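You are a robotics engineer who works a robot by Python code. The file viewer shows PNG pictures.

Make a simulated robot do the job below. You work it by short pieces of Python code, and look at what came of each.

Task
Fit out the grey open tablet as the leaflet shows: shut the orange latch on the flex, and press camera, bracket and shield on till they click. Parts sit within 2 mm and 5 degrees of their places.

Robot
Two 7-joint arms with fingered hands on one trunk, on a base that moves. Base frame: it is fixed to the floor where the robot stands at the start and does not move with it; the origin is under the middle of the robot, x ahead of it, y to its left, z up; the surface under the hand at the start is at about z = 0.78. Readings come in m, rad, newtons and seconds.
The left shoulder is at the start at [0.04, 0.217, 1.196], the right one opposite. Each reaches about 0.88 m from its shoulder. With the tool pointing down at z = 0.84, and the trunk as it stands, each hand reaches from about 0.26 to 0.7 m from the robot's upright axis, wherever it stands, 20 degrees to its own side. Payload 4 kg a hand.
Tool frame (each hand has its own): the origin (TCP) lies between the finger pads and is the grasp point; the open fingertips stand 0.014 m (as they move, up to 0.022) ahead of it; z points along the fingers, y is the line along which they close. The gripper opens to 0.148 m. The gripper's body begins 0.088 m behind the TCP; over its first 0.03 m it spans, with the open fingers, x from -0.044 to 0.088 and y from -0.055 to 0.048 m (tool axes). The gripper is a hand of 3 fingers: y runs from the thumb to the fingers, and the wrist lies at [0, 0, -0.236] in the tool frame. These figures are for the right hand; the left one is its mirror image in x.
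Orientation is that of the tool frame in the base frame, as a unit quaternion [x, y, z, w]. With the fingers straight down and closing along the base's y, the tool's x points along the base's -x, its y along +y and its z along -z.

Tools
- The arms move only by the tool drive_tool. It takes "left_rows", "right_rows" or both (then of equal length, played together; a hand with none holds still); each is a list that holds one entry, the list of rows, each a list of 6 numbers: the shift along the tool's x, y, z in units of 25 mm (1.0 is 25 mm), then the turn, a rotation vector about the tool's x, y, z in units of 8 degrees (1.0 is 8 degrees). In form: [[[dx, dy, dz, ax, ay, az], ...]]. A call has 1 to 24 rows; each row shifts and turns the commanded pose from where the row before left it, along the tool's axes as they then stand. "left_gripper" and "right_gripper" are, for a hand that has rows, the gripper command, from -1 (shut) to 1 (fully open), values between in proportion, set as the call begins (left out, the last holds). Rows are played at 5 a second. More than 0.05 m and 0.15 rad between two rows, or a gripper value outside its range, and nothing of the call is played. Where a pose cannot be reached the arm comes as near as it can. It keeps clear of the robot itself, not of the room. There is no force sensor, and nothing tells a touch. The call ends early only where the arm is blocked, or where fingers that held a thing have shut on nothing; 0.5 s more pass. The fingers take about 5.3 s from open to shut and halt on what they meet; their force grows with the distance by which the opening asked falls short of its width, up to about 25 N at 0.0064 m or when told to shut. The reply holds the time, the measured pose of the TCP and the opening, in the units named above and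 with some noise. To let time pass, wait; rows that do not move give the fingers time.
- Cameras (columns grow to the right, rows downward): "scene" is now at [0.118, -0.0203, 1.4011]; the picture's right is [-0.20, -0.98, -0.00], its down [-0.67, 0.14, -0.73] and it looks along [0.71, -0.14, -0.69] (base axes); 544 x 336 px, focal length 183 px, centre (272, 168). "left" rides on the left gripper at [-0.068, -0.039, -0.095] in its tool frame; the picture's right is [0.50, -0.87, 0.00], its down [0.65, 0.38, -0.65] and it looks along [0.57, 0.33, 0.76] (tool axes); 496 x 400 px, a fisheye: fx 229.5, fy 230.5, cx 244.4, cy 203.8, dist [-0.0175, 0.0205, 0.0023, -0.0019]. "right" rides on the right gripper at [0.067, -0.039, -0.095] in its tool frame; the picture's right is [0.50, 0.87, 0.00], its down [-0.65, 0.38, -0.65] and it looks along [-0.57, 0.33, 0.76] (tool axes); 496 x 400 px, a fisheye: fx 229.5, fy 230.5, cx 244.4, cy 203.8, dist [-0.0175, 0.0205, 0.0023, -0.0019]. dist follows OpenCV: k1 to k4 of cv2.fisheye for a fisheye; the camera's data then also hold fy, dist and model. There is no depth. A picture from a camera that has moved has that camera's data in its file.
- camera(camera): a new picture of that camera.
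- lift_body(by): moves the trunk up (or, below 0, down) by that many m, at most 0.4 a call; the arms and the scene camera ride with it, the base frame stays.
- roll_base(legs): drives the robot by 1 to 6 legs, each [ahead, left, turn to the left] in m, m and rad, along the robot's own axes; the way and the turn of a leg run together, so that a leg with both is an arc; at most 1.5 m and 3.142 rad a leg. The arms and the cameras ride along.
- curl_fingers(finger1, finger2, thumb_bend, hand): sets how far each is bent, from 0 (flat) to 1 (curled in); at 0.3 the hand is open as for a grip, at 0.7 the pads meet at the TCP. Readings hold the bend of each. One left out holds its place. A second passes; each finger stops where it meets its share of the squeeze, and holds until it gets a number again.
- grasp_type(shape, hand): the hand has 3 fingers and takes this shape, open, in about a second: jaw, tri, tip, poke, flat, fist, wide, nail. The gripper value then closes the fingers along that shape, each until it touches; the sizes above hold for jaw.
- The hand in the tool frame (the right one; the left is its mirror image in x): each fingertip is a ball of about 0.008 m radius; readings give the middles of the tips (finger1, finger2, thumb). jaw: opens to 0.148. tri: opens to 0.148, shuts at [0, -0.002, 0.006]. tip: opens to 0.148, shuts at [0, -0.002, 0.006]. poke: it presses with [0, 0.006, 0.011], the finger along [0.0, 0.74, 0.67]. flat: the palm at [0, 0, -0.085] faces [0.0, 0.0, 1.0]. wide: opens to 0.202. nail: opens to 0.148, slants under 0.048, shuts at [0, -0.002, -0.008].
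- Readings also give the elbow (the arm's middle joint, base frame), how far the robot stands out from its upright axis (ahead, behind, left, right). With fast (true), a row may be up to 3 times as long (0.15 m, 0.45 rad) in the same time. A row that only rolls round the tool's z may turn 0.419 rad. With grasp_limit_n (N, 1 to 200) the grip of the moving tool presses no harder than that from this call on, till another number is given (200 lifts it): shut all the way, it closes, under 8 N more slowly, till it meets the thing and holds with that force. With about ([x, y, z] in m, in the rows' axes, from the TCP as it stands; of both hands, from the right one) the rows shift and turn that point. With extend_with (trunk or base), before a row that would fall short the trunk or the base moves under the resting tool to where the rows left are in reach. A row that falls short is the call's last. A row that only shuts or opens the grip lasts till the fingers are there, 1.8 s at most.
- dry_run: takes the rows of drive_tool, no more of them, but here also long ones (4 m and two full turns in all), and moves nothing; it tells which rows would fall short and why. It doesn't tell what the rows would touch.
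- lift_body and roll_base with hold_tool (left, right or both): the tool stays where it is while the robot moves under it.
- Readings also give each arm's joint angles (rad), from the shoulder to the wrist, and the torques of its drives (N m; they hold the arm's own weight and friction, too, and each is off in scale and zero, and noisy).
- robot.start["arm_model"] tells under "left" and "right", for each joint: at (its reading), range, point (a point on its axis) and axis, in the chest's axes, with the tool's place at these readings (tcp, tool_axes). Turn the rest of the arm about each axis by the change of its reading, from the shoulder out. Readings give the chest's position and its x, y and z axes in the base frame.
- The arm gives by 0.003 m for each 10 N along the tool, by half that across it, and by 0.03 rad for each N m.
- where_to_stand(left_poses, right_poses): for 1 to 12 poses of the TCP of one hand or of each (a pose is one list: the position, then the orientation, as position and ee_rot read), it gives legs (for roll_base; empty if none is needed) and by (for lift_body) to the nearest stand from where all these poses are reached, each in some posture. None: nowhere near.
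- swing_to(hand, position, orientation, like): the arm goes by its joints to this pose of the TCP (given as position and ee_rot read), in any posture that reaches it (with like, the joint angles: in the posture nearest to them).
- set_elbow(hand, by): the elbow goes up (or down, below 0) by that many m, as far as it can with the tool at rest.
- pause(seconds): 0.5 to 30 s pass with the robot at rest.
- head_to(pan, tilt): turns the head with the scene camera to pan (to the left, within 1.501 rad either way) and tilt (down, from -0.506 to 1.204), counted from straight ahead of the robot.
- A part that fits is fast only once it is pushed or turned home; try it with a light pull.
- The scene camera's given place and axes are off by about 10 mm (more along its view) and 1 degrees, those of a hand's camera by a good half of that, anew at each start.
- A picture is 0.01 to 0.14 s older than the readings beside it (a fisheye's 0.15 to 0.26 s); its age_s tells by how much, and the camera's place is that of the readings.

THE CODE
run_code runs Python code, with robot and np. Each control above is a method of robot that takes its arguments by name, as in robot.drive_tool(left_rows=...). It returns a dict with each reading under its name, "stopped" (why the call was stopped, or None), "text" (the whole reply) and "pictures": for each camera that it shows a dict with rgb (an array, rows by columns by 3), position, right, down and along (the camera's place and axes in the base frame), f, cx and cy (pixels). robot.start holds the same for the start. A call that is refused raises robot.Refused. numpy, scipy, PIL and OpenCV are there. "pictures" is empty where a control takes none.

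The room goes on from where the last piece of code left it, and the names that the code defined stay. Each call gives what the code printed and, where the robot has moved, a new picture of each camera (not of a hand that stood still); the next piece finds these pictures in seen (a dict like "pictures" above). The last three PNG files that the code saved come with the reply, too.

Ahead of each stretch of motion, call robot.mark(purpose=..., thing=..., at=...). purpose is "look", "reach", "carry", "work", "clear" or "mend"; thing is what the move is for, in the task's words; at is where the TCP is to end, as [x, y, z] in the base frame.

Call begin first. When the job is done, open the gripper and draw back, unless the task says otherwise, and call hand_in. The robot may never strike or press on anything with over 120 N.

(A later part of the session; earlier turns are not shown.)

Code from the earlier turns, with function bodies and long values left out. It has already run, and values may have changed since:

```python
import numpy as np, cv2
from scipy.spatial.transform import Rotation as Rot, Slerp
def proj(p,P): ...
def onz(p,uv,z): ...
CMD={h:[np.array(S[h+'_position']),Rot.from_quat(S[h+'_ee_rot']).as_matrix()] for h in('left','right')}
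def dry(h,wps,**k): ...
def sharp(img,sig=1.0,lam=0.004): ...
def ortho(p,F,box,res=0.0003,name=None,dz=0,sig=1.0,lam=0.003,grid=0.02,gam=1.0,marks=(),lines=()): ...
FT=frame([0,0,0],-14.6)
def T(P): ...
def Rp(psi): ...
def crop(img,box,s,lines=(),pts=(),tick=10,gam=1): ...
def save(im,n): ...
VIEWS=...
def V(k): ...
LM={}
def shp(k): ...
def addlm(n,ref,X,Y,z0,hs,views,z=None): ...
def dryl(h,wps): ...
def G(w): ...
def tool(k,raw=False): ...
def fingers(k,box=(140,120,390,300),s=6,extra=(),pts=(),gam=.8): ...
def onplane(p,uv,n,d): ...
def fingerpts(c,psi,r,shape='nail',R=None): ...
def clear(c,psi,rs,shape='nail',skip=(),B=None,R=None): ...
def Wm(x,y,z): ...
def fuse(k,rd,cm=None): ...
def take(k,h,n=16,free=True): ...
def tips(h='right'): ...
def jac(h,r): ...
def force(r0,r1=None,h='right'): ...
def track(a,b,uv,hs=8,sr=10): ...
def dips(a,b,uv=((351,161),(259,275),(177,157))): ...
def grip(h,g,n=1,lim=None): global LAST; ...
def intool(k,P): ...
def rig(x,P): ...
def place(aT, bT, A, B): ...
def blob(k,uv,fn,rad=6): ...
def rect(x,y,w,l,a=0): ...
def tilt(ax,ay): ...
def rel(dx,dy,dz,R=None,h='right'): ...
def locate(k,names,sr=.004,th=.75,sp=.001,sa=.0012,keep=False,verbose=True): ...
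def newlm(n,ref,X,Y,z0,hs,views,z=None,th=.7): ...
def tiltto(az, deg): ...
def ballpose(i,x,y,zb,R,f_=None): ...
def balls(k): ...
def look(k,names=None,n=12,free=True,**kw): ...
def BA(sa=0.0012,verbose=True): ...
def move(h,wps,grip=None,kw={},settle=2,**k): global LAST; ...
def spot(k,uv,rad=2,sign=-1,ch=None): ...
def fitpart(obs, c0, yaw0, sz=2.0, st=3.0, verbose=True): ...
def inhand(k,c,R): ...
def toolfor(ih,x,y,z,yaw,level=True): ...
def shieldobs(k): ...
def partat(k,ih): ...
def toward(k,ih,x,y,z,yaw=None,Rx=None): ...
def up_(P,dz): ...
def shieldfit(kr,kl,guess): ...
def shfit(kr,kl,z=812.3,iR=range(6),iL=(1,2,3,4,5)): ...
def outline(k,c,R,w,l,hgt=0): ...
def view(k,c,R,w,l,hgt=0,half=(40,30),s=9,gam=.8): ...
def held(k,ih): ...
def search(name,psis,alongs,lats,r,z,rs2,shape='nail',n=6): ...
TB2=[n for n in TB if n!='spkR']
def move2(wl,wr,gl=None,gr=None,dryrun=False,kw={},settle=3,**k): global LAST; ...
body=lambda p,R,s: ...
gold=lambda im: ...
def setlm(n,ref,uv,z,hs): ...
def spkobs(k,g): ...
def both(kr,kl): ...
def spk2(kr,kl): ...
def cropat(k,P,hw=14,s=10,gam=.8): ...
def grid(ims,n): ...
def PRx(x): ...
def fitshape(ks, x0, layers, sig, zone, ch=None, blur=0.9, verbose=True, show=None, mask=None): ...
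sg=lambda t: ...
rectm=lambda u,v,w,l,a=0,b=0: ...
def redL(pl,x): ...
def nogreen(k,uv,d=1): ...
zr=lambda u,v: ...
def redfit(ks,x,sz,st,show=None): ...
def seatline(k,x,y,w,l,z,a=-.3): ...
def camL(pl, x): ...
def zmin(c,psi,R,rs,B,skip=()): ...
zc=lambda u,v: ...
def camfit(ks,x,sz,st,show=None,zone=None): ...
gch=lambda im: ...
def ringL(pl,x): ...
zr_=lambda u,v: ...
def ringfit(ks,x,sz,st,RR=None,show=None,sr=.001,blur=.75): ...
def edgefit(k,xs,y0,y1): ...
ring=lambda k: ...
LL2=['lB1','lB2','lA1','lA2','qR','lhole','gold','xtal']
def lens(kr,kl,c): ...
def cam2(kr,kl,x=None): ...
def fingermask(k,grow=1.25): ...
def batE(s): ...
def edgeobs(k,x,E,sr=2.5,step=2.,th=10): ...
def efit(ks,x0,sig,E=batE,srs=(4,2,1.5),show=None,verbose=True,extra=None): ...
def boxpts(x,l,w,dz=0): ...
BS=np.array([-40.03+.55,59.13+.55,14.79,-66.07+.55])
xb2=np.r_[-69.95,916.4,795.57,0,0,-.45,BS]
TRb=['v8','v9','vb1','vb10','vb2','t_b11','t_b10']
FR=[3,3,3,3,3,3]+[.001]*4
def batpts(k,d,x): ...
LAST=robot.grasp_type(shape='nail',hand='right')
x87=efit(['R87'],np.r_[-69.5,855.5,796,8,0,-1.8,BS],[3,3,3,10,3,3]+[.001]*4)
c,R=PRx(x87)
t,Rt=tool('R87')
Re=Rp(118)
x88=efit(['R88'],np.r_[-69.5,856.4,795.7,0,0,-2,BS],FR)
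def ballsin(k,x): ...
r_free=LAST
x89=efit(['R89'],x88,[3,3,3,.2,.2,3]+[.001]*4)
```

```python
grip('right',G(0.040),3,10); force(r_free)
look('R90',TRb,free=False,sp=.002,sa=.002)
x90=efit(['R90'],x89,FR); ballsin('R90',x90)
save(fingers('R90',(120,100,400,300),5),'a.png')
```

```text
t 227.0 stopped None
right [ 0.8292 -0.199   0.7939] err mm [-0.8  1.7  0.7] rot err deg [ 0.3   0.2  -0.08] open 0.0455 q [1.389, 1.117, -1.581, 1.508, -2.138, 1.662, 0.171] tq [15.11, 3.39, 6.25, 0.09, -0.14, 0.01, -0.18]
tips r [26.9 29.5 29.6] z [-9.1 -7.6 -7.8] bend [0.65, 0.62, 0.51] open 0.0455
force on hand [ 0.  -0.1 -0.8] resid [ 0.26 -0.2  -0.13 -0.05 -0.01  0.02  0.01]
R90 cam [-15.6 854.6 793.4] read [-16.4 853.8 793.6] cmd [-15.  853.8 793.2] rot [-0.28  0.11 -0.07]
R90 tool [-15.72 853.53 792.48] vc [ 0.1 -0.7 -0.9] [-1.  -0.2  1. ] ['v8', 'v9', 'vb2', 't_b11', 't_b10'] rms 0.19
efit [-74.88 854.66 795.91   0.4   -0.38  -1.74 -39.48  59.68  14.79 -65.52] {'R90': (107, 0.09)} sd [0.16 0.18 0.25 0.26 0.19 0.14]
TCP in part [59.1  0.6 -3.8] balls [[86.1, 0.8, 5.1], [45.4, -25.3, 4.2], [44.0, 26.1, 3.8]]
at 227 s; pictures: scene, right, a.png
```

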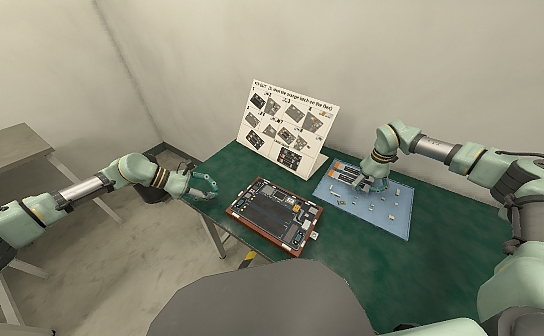

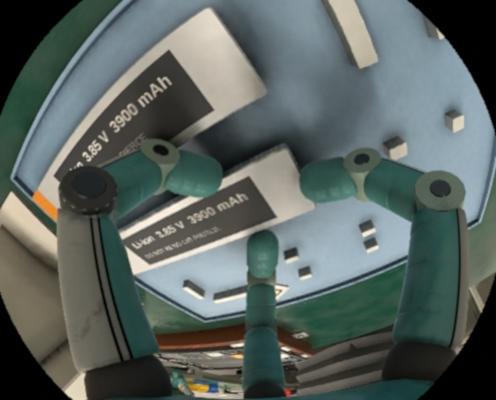

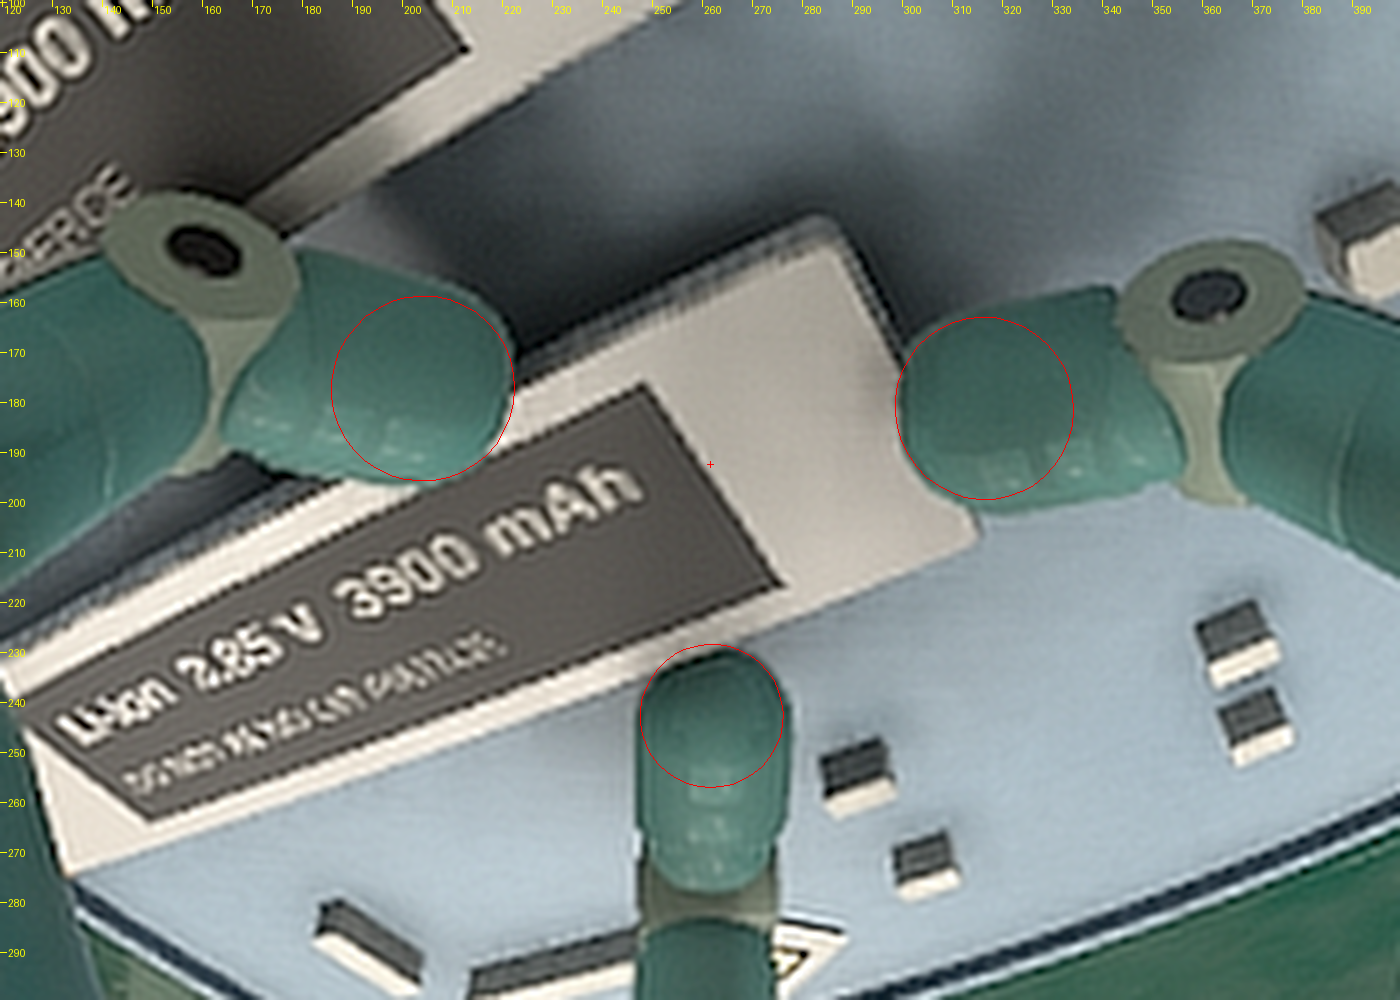

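```python
robot.mark(purpose='carry',thing='battery',at=[float(x) for x in Wm(-203,517.5,809)])
move('right',[rel(0,0,7)],n=3,settle=3); tips(); force(r_free)
look('R91',TRb,sp=.002,sa=.002)
IH=inhand('R90',*PRx(x90))
def xof(k,ih):
    c,R=held(k,ih); n=T(R[:,2]); ax,ay=np.degrees([-n[1],n[0]]); d=T(tilt(ax,ay).T@R[:,0]); return np.r_[T(c)*1e3,ax,ay,np.degrees(np.arctan2(d[1],d[0]))]
print(xof('R91',IH))
x91=efit(['R91'],np.r_[xof('R91',IH),BS],FR,srs=(7,4,2,1.5)); ballsin('R91',x91)
save(fingers('R91',(80,100,400,300),4,extra=[proj(V('R91'),boxpts(x91,161.3,39.8))]),'a.png')
```

```text
t 228.3 stopped None
right [ 0.8283 -0.2003  0.8008] err mm [-1.7  0.4  0.6] rot err deg [ 0.23  0.11 -0.08] open 0.0453 q [1.403, 1.122, -1.581, 1.517, -2.142, 1.679, 0.168] tq [15.39, 3.89, 6.85, 0.1, -0.06, -0.05, -0.19]
tips r [26.9 29.2 31.2] z [-9.1 -8.5 -9.2] bend [0.65, 0.62, 0.5] open 0.0453
force on hand [ 0.1 -0.1 -2.2] resid [-0.09  0.29  0.04 -0.08  0.06 -0.04 -0.  ]
R91 cam [-16.4 853.4 798.9] read [-15.  853.2 800.5] cmd [-15.  853.8 800.2] rot [-0.27  0.16  0.03]
R91 tool [-15.15 852.54 798.46] vc [ 0.2 -1.  -1.3] [-1.8  0.2  0. ] ['v8', 'v9', 'vb2', 't_b11', 't_b10'] rms 0.13
[-74.3121 853.6294 801.879    0.3949  -0.3895  -1.6977]
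efit [-74.87 854.95 801.57  -0.13  -0.68  -2.64 -39.48  59.68  14.79 -65.52] {'R91': (105, 0.09)} sd [0.16 0.19 0.27 0.28 0.2  0.14]
TCP in part [59.7  0.3 -3.8] balls [[86.7, 0.9, 4.9], [46.2, -25.4, 4.9], [44.4, 27.5, 5.5]]
at 228 s; pictures: scene, right, a.png
```

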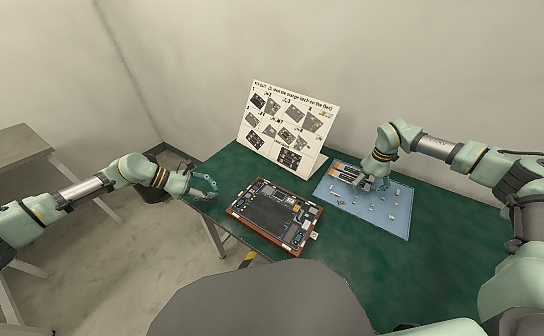

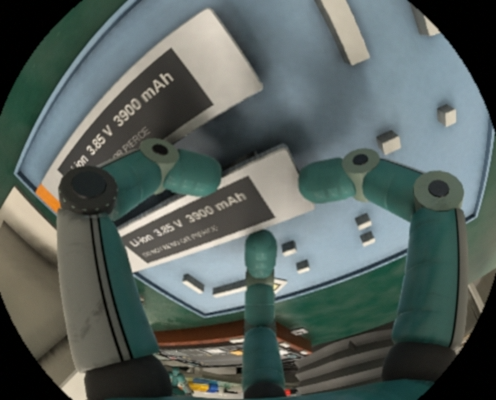

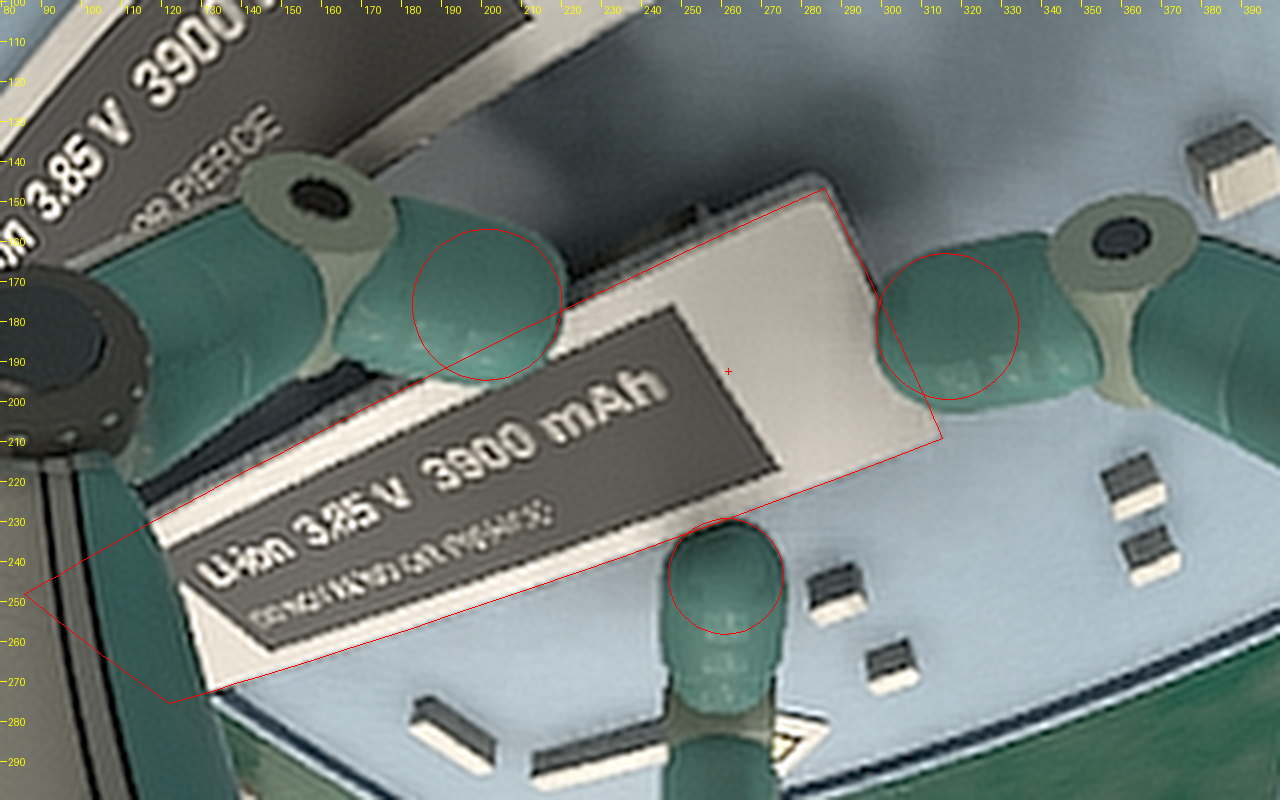

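```python
IH=inhand('R91',*PRx(x91))
move('right',[rel(0,-3,26)],n=4,settle=3); tips()
look('R92',TRb,sp=.002,sa=.002); print(xof('R92',IH))
x92=efit(['R92'],np.r_[xof('R92',IH),BS],FR); ballsin('R92',x92)
ims=[]
for k in('L24','L10','R51','R43'):
    ims.append(ortho(V(k),FT,(-.200,-.170,.488,.600),.00012,None,dz=0.8073-FT[0][2],grid=.005,gam=.7,lines=[rect(-262,571.3,161.3,39.8,-.4),rect(-262.4,517.3,161.3,39.8,-.4)]))
for k in('R81','L41'):
    ims.append(ortho(V(k),FT,(-.352,-.325,.488,.600),.00012,None,dz=0.8073-FT[0][2],grid=.005,gam=.7,lines=[rect(-262,571.3,161.3,39.8,-.4),rect(-262.4,517.3,161.3,39.8,-.4)]))
save(np.hstack(ims),'a.png')
```

```text
t 229.8 stopped None
right [ 0.8265 -0.1998  0.826 ] err mm [-0.6  0.1 -0.2] rot err deg [ 0.23  0.11 -0.  ] open 0.0453 q [1.461, 1.134, -1.583, 1.543, -2.152, 1.749, 0.145] tq [15.2, 2.45, 6.44, -0.15, -0.06, 0.03, -0.17]
tips r [25.3 30.2 31.2] z [-9.  -8.1 -9.2] bend [0.65, 0.62, 0.5] open 0.0453
R92 cam [-14.2 850.2 824.7] read [-15.  851.4 825.7] cmd [-15.  850.8 826.2] rot [-0.25  0.06 -0.02]
R92 tool [-15.05 851.03 824.44] vc [-0.4  0.4 -1.1] [-0.2  0.4  0.8] ['v8', 'v9', 'vb2', 't_b11', 't_b10'] rms 0.22
[-74.7629 853.4533 827.5416  -0.1401  -0.682   -2.647 ]
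efit [-74.85 853.82 827.76  -0.14  -0.44  -3.08 -39.48  59.68  14.79 -65.52] {'R92': (104, 0.03)} sd [0.17 0.2  0.28 0.29 0.2  0.15]
TCP in part [59.8  0.4 -3.8] balls [[85.3, 0.5, 5.0], [44.9, -25.8, 4.5], [44.2, 27.4, 5.5]]
at 230 s; pictures: scene, right, a.png
```

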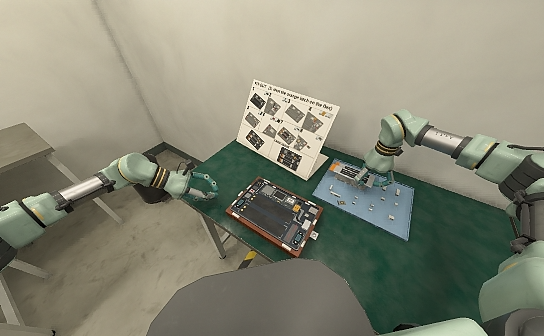

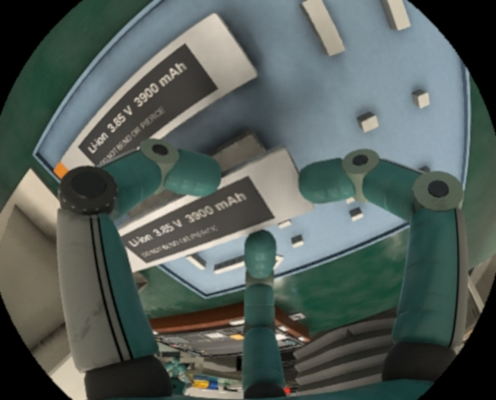

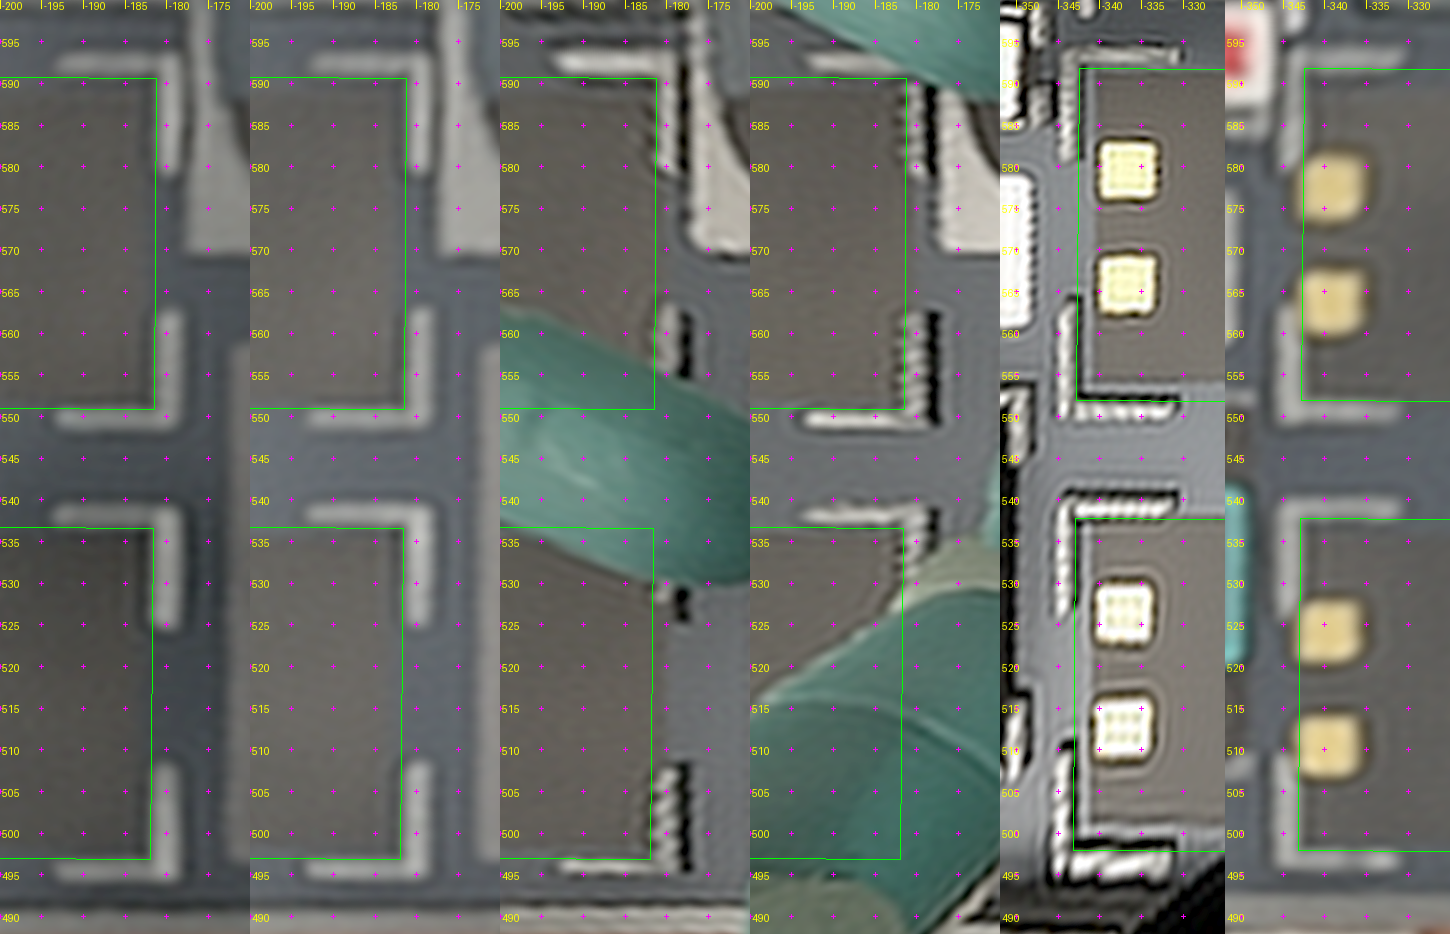

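```python
IH=inhand('R92',*PRx(x92))
def toolx(ih,x): c,R=PRx(x); Rt=R@ih[1].T; return c-Rt@ih[0],Rt
def towardx(k,ih,x,gain=1.):
    t,Rt=tool(k); t2,R2=toolx(ih,x); e=t-CMD['right'][0]; dR=R2@Rt.T
    return (t2-gain*e,dR@CMD['right'][1])
P1=toolx(IH,[-262.3,517.5,821,-4,-.3,-.35])
wps=[(Wm(-28,735,838),Rp(119)),(P1[0]+Wm(30,36,20),P1[1]),up_(P1,6),P1]
r=dry('right',wps,n=20)
if 'every row' in r['text']:
    move('right',wps,n=20,settle=4); r_free=LAST; tips()
    look('R93',TB2,sp=.002,sa=.002); take('L42','left'); locate('L42',LL2,sp=.002,sa=.002); print(xof('R93',IH))
    x93=efit(['R93'],np.r_[xof('R93',IH),BS],FR); ballsin('R93',x93)
    x93=efit(['R93','L42'],x93,FR); ballsin('R93',x93)
    save(crop(sharp(VIEWS['R93'][1]['avg']),(0,0,496,330),3,[proj(V('R93'),boxpts(x93,161.3,39.8))]),'a.png'); save(crop(sharp(VIEWS['L42'][1]['avg']),(240,0,440,150),6,[proj(V('L42'),boxpts(x93,161.3,39.8,dz)) for dz in(0,-4.5)],gam=.7),'b.png')
```

```text
every row is in reach
right fingertips at the last pose, as now bent (base frame): [[0.544, 0.041, 0.827], [0.529, 0.086, 0.828], [0.58, 0.074, 0.824]]
t 235.5 stopped None
right [0.5505 0.0666 0.8179] err mm [-1.1  1.1  0.4] rot err deg [ 0.2  -0.16 -0.21] open 0.045 q [1.353, 0.534, -1.522, 2.143, -2.334, 1.901, 1.218] tq [16.62, 2.08, 6.28, 1.34, -0.12, -0.04, -0.16]
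tips r [26.2 30.2 31.2] z [-8.1 -8.1 -9.2] bend [0.65, 0.62, 0.5] open 0.045
R93 cam [-203.   516.8  816.7] read [-203.2  517.1  817.6] cmd [-202.4  517.3  817.5] rot [ 0.11  0.22 -0.12]
R93 tool [-203.55  516.23  815.73] vc [-0.6 -0.9 -1.5] [ 0.   0.  -1.8] ['gold', 'xtal', 'brk1'] rms 0.09
L42 cam [-452.   494.4  833. ] read [-452.3  494.2  833.4] cmd [-448.3  493.3  834.8] rot [-0.19  0.01 -0.27]
L42 tool [-451.13  495.65  833.31] vc [1.  1.3 0.1] [-0.3 -0.3  0.6] ['lA1', 'lA2', 'qR', 'lhole', 'gold', 'xtal'] rms 0.06
[-263.3934  516.6339  819.4218   -3.8914   -0.0651   -0.5661]
efit [-263.38  516.54  820.33   -4.12    1.33   -0.54  -39.48   59.68   14.79  -65.52] {'R93': (104, 0.09)} sd [0.16 0.22 0.26 0.3  0.2  0.15]
TCP in part [59.9  0.5 -3.2] balls [[86.0, 1.4, 5.3], [44.7, -25.7, 4.6], [44.1, 27.5, 5.8]]
efit [-263.64  516.07  819.75   -4.91    1.34   -0.5   -39.48   59.68   14.79  -65.52] {'R93': (104, 0.1), 'L42': (133, 0.19)} sd [0.05 0.03 0.03 0.12 0.06 0.05]
TCP in part [60.2  1.  -2.6] balls [[86.2, 1.7, 5.9], [45.0, -25.4, 4.9], [44.4, 27.8, 6.8]]
at 236 s; pictures: scene, right, a.png, b.png
```

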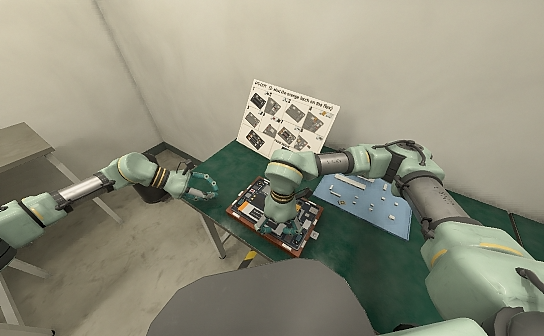

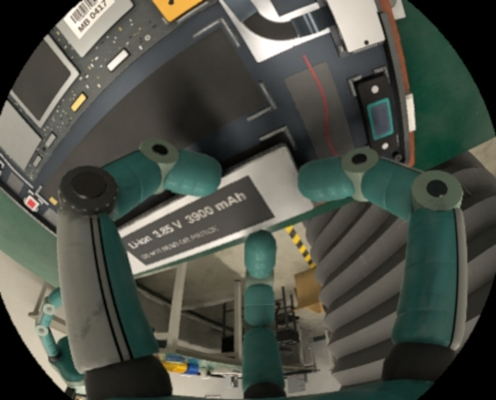

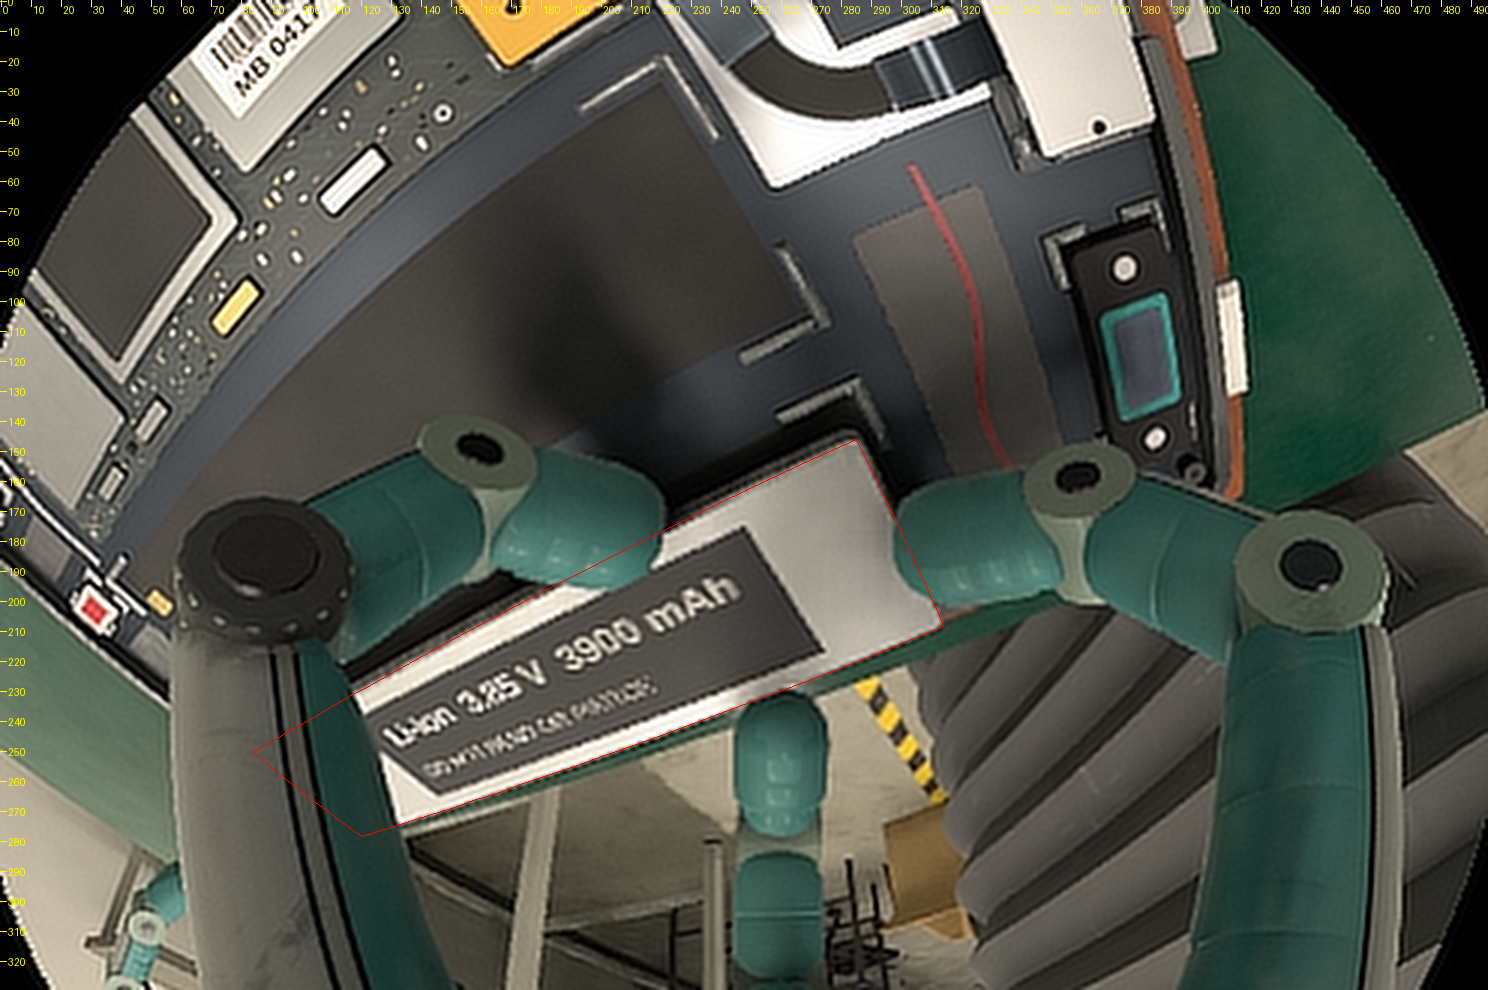

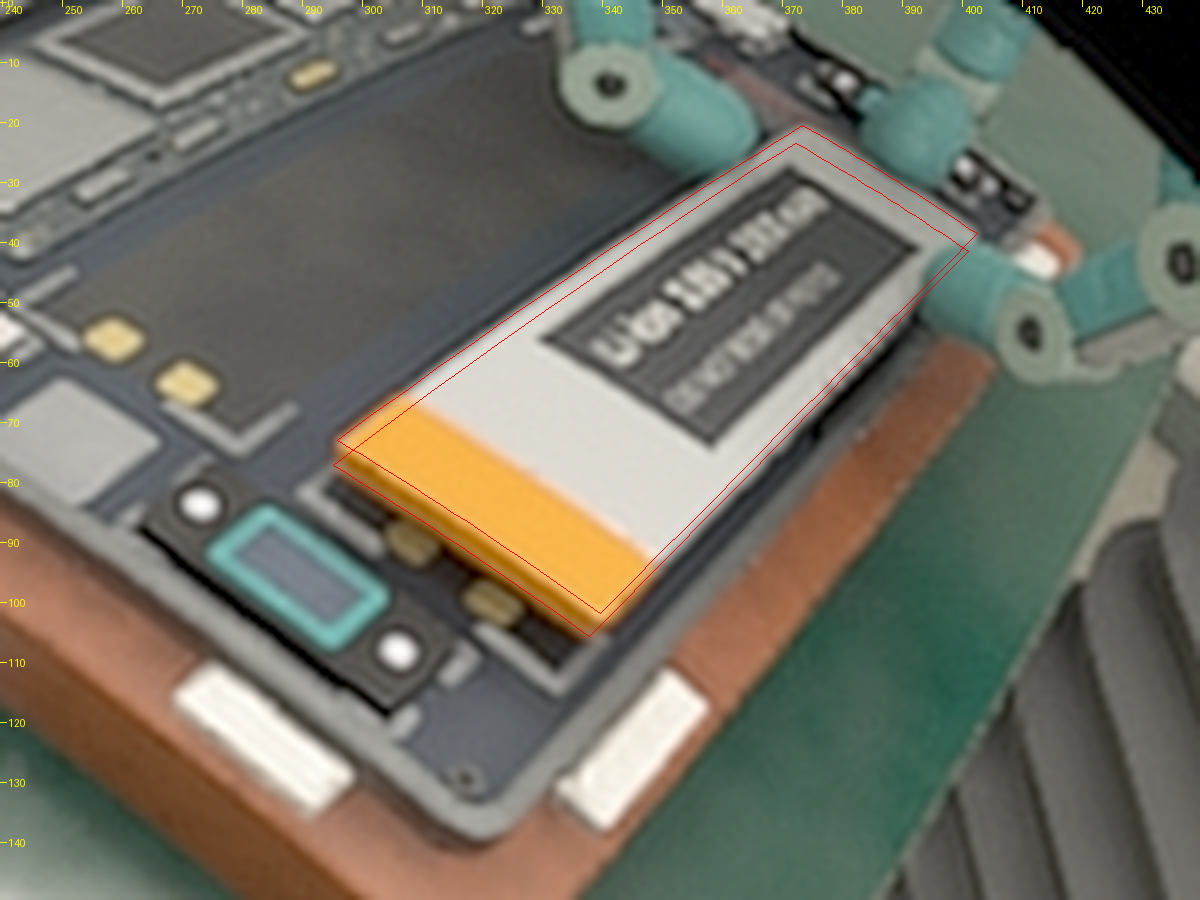

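```python
for n,(x,y,z,hs) in {'wA':(-185,553,.8070,(9,9)),'wA2':(-186,588,.8070,(8,8)),'wS':(-135.2,530,.8104,(6,14)),'wX':(-222.8,603.9,.8085,(8,3.5)),'wG':(-251.7,604.1,.8084,(8,4)),'wR':(-356.45,592.06,.8095,(8,5.5))}.items(): addlm(n,'R93',x,y,z,hs,[])
addlm('pA','L10',-184,552,.8068,(9,8),[]); addlm('pA2','L10',-186.5,588,.8068,(8,8),[])
locate('R93',['gold','xtal','brk1','qR','pA','pA2','lA2'],sp=.002,sa=.002,th=.6)
for n in['wA','wA2','wS','wX','wG','wR']: LM[n]['P']=onz(V('R93'),LM[n]['refuv'],LM[n]['P'][2])
RLb=['wA','wA2','wS','wX','wG','wR','brk1']
addlm('lSp','L41',-359.2,529.9,.8106,(6,19),[]); LL3=['lA1','lA2','qR','lhole','gold','xtal','lSp']; locate('L42',LL3,sp=.002,sa=.002)
x93=efit(['R93','L42'],x93,FR); IH=inhand('R93',*PRx(x93))
BAY=(-262.3,517.45)
def bat2(kr,kl,x=None,free=True):
    look(kr,RLb,free=free,sp=.002,sa=.002); take(kl,'left'); locate(kl,LL3,sp=.002,sa=.002)
    x_=efit([kr,kl],np.r_[xof(kr,IH) if x is None else x,BS],FR); ballsin(kr,x_); c,R=PRx(x_)
    print('bottom corners',[np.round(T(c+R@np.array([a*80.65,b*19.9,-4.5])/1e3)*1e3-[BAY[0]+a*80.65+b*.12,BAY[1]+b*19.9-a*.49,805.3],1).tolist() for a in(-1,1) for b in(-1,1)])
    sl=lambda k:proj(V(k),boxpts([*BAY,807.3,0,0,-.35],162.5,41))
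    save(np.hstack([crop(sharp(VIEWS[k][1]['avg']),(u[0]-50,max(u[1]-45,0),u[0]+50,max(u[1]-45,0)+90),7,[sl(k)],gam=.6) for k,u in((kr,proj(V(kr),Wm(-187,BAY[1]+8,808)).astype(int)),(kl,proj(V(kl),Wm(-338,BAY[1],808)).astype(int)))]),'a.png'); return x_
move('right',[towardx('R93',IH,[-262.3,517.9,814.6,-4.4,-.1,-.35],.5)],n=3,settle=3); r_free=LAST
x94=bat2('R94','L43')
```

```text
R93 tool [-202.86  516.34  816.11] vc [-0.4 -0.8 -1. ] [-3.6  0.2  1.4] ['gold', 'xtal', 'qR', 'pA', 'pA2', 'lA2'] rms 0.22
L42 tool [-451.13  495.64  833.32] vc [1.  1.3 0.1] [-0.3 -0.3  0.6] ['lA1', 'lA2', 'qR', 'lhole', 'gold', 'xtal', 'lSp'] rms 0.06
efit [-263.96  515.97  819.88   -4.91    1.13   -0.4   -39.48   59.68   14.79  -65.52] {'R93': (91, 0.1), 'L42': (133, 0.21)} sd [0.09 0.03 0.03 0.12 0.05 0.05]
t 236.8 stopped None
right [0.5512 0.0634 0.8127] err mm [-1.6 -0.2 -0.2] rot err deg [ 0.34 -0.23  0.31] open 0.045 q [1.356, 0.529, -1.539, 2.131, -2.335, 1.908, 1.204] tq [17.51, 1.11, 6.19, 0.84, -0.06, 0.03, -0.16]
R94 cam [-201.1  518.   811.2] read [-200.3  518.6  812.4] cmd [-200.9  518.9  812.9] rot [0.11 0.29 0.26]
R94 tool [-200.23  518.95  811.5 ] vc [ 0.3  0.5 -0.6] [-2.  1.  1.] ['wA', 'wA2', 'wS', 'wX', 'wG', 'wR'] rms 0.1
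L43 cam [-452.   494.4  833.1] read [-452.3  494.2  833.4] cmd [-448.3  493.3  834.8] rot [-0.18  0.   -0.27]
L43 tool [-451.06  495.65  833.32] vc [1.  1.3 0.1] [-0.2 -0.3  0.8] ['lA1', 'lA2', 'qR', 'lhole', 'gold', 'xtal', 'lSp'] rms 0.07
efit [-261.48  518.03  814.04   -4.52   -0.03    0.07  -39.48   59.68   14.79  -65.52] {'R94': (92, 0.1), 'L43': (134, 0.24)} sd [0.08 0.03 0.03 0.12 0.05 0.05]
TCP in part [61.2  1.  -2.5] balls [[87.3, 1.7, 6.0], [46.1, -25.3, 4.9], [45.5, 27.9, 6.9]]
bottom corners [[1.0, -0.3, 5.8], [0.7, -0.4, 2.7], [1.0, 0.9, 5.9], [0.7, 0.7, 2.7]]
at 237 s; pictures: scene, right, a.png
```

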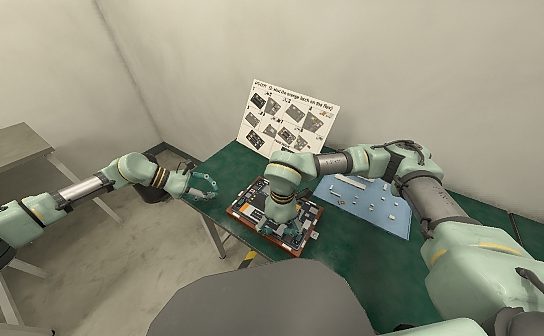

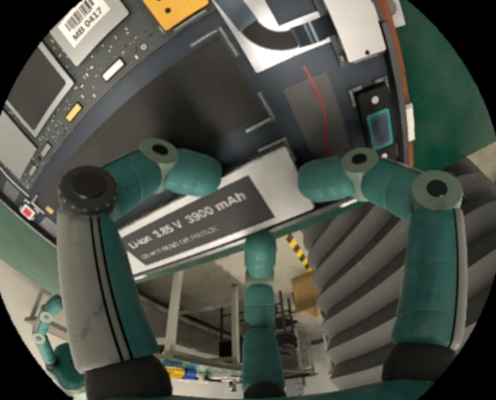

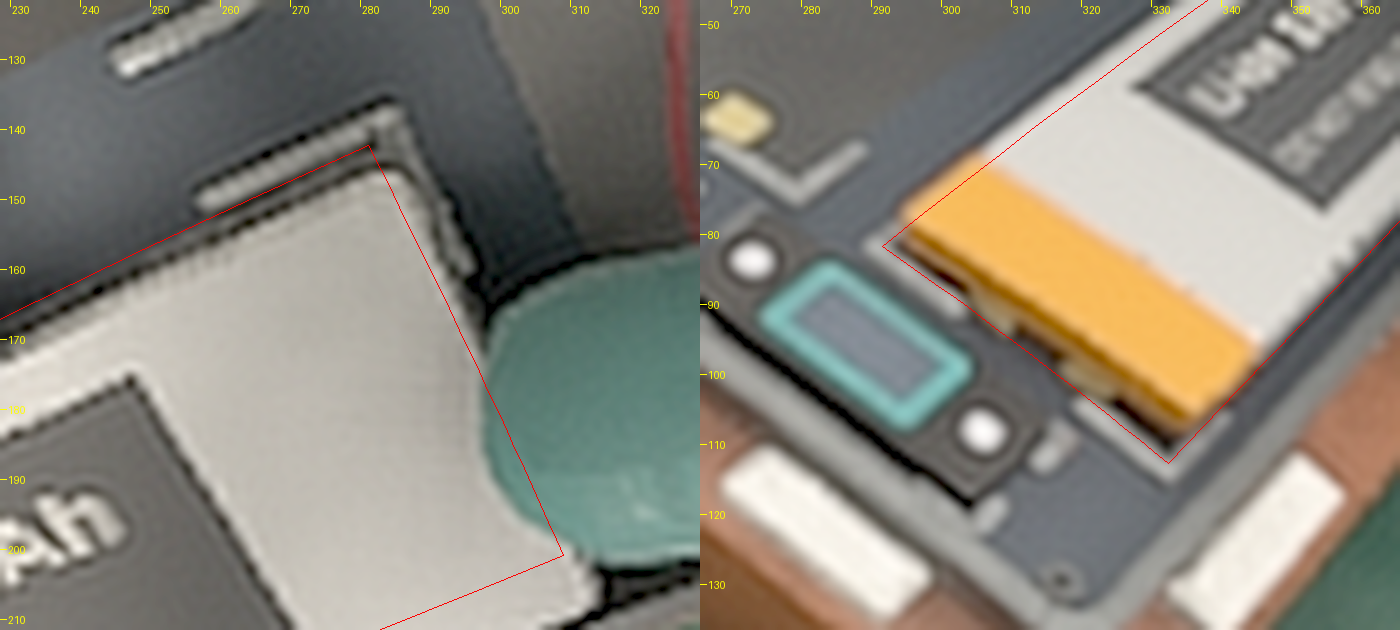

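```python
xr_=efit(['R94'],np.r_[x94[0]+1.2,x94[1:]],[3,3,3,.01,.01,.01]+[.001]*4); xr2=efit(['R94'],np.r_[x94[0]+1.2,x94[1:]],[3,3,.01,.01,.01,1]+[.001]*4); xl_=efit(['L43'],x94,[3,3,.01,.01,.01,1]+[.001]*4)
save(np.hstack([crop(sharp(VIEWS[k][1]['avg']),b,12,[proj(V(k),boxpts(x_,161.3,39.8,dz)) for dz in(0,-4.5)],gam=.6) for k,b,x_ in(('R94',(250,125,310,185),xr2),('L43',(285,62,345,122),xl_))]),'a.png')
ortho(V('R94'),FT,(-.200,-.170,.52,.600),.0001,'b.png',dz=0.8073-FT[0][2],grid=.005,gam=.7,lines=[rect(-261.9,571.5,161.3,39.8,-.35),rect(*BAY,161.3,39.8,-.35)]);
```

```text
efit [-260.4   518.02  814.08   -4.52   -0.02    0.07  -39.48   59.68   14.79  -65.52] {'R94': (104, 0.09)} sd [0.06 0.11 0.13 0.01 0.01 0.01]
efit [-260.41  517.99  814.04   -4.52   -0.02    0.09  -39.48   59.68   14.79  -65.52] {'R94': (104, 0.1)} sd [0.05 0.03 0.01 0.01 0.01 0.05]
efit [-261.62  518.14  814.04   -4.52   -0.02    0.03  -39.48   59.68   14.79  -65.52] {'L43': (135, 0.2)} sd [0.09 0.04 0.01 0.01 0.01 0.08]
at 237 s; pictures: a.png, b.png
```

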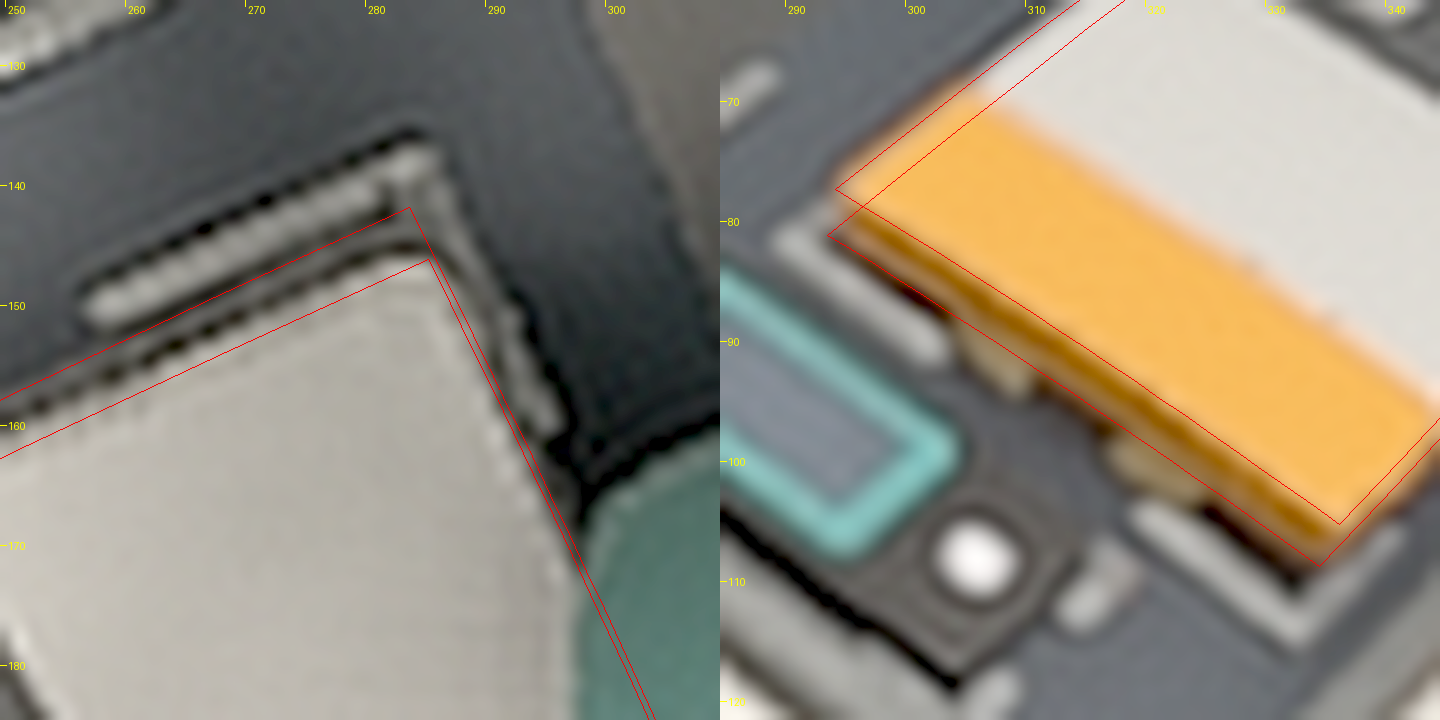

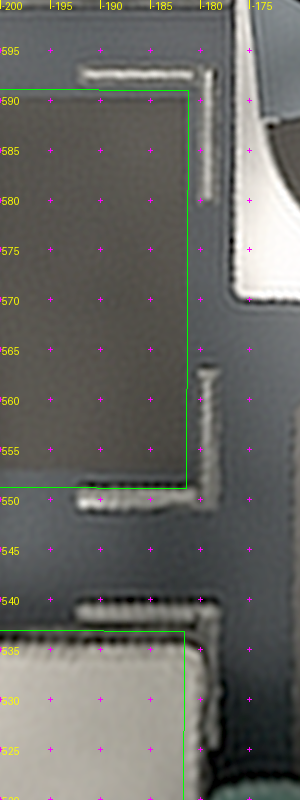

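```python
IH=inhand('R94',*PRx(np.r_[-260.9,x94[1:6]]))
Rz=lambda a:Rot.from_euler('z',a,degrees=True).as_matrix()
move('right',[rel(-1.3,-.3,-.3,Rz(-.3)),rel(-1.3,-.3,-2.0,Rz(-.3))],n=3,settle=3)
x95=bat2('R95','L44'); force(r_free); efit(['R95'],x95,[3,3,.01,.01,.01,1]+[.001]*4); print(balls('R95'))
```

```text
t 238.1 stopped None
right [0.5516 0.0652 0.8122] err mm [-1.2  0.2  1.3] rot err deg [ 0.14 -0.1   0.04] open 0.045 q [1.354, 0.525, -1.539, 2.124, -2.335, 1.908, 1.21] tq [16.7, 2.28, 6.16, 1.05, -0.06, -0.01, -0.18]
R95 cam [-202.6  517.9  811.5] read [-202.1  518.6  811.9] cmd [-202.2  518.6  810.9] rot [0.07 0.21 0.11]
R95 tool [-202.12  518.79  810.78] vc [-0.1  0.5 -0.5] [-2.5  1.3  0.7] ['wA', 'wA2', 'wS', 'wX', 'wG', 'wR'] rms 0.1
L44 cam [-452.   494.4  833.1] read [-452.3  494.1  833.4] cmd [-448.3  493.3  834.8] rot [-0.18  0.   -0.27]
L44 tool [-451.09  495.62  833.33] vc [1.  1.3 0.1] [-0.2 -0.3  0.8] ['lA1', 'lA2', 'qR', 'lhole', 'gold', 'xtal', 'lSp'] rms 0.08
efit [-263.4   518.36  813.34   -4.55   -0.02   -0.33  -39.48   59.68   14.79  -65.52] {'R95': (91, 0.09), 'L44': (133, 0.2)} sd [0.08 0.03 0.03 0.12 0.05 0.05]
TCP in part [61.3  1.  -2.5] balls [[87.4, 1.6, 6.0], [46.1, -25.3, 4.9], [45.5, 27.8, 6.8]]
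bottom corners [[-1.1, 0.6, 5.1], [-1.1, 0.5, 1.9], [-1.1, 0.6, 5.2], [-1.1, 0.5, 2.0]]
force on hand [-0.2 -0.2  0.7] resid [-0.56  1.05  0.23  0.27  0.01 -0.08 -0.02]
efit [-263.03  518.31  813.34   -4.55   -0.02   -0.29  -39.48   59.68   14.79  -65.52] {'R95': (102, 0.09)} sd [0.14 0.03 0.01 0.01 0.01 0.05]
[[-176.   520.   811.3]
 [-217.5  493.2  812.2]
 [-217.7  546.4  810. ]]
at 238 s; pictures: scene, a.png
```

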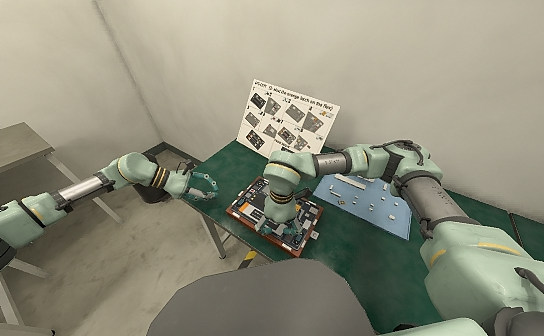

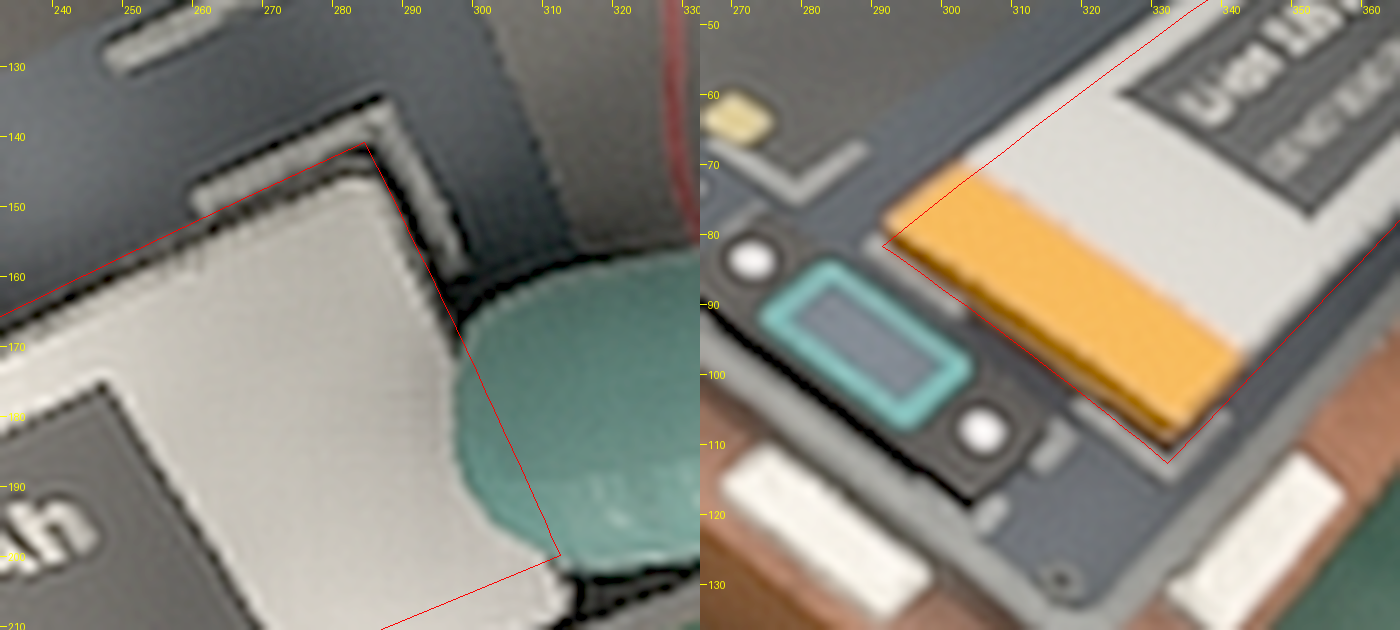

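```python
move('right',[rel(.4,-.6,-1.5)],n=2,settle=3)
x96=bat2('R96','L45'); force(r_free); print(balls('R96'))
```

```text
t 239.2 stopped None
right [0.5507 0.0646 0.811 ] err mm [-1.4 -0.1  1.6] rot err deg [ 0.14 -0.1   0.04] open 0.045 q [1.351, 0.522, -1.541, 2.126, -2.339, 1.908, 1.215] tq [16.69, 1.88, 5.95, 1.2, 0.02, -0.02, -0.23]
R96 cam [-201.2  516.7  809.6] read [-201.3  517.8  810.7] cmd [-201.8  518.   809.4] rot [ 0.06  0.12 -0.01]
R96 tool [-202.05  517.53  809.57] vc [-0.8  0.1 -0.2] [-1.3  0.5  2.1] ['wA', 'wA2', 'wS', 'wX', 'wG', 'wR'] rms 0.07
L45 cam [-451.9  494.4  833. ] read [-452.3  494.2  833.5] cmd [-448.3  493.3  834.8] rot [-0.19  0.01 -0.28]
L45 tool [-451.09  495.65  833.36] vc [0.9 1.3 0.1] [-0.2 -0.3  0.8] ['lA1', 'lA2', 'qR', 'lhole', 'gold', 'xtal', 'lSp'] rms 0.07
efit [-263.32  517.26  812.46   -4.7     0.47   -0.59  -39.48   59.68   14.79  -65.52] {'R96': (90, 0.1), 'L45': (134, 0.2)} sd [0.08 0.03 0.04 0.12 0.05 0.05]
TCP in part [61.3  1.1 -2.4] balls [[87.3, 1.8, 6.4], [46.1, -25.3, 4.8], [45.3, 27.9, 7.0]]
bottom corners [[-1.1, -0.1, 4.9], [-1.0, -0.3, 1.6], [-1.1, -0.9, 3.7], [-1.0, -1.0, 0.5]]
force on hand [-0.2  0.4  1.1] resid [-0.33  0.84  0.11  0.3  -0.   -0.08 -0.07]
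[[-176.   518.7  810.1]
 [-217.4  492.   811. ]
 [-217.6  545.2  808.8]]
at 239 s; pictures: scene, a.png
```

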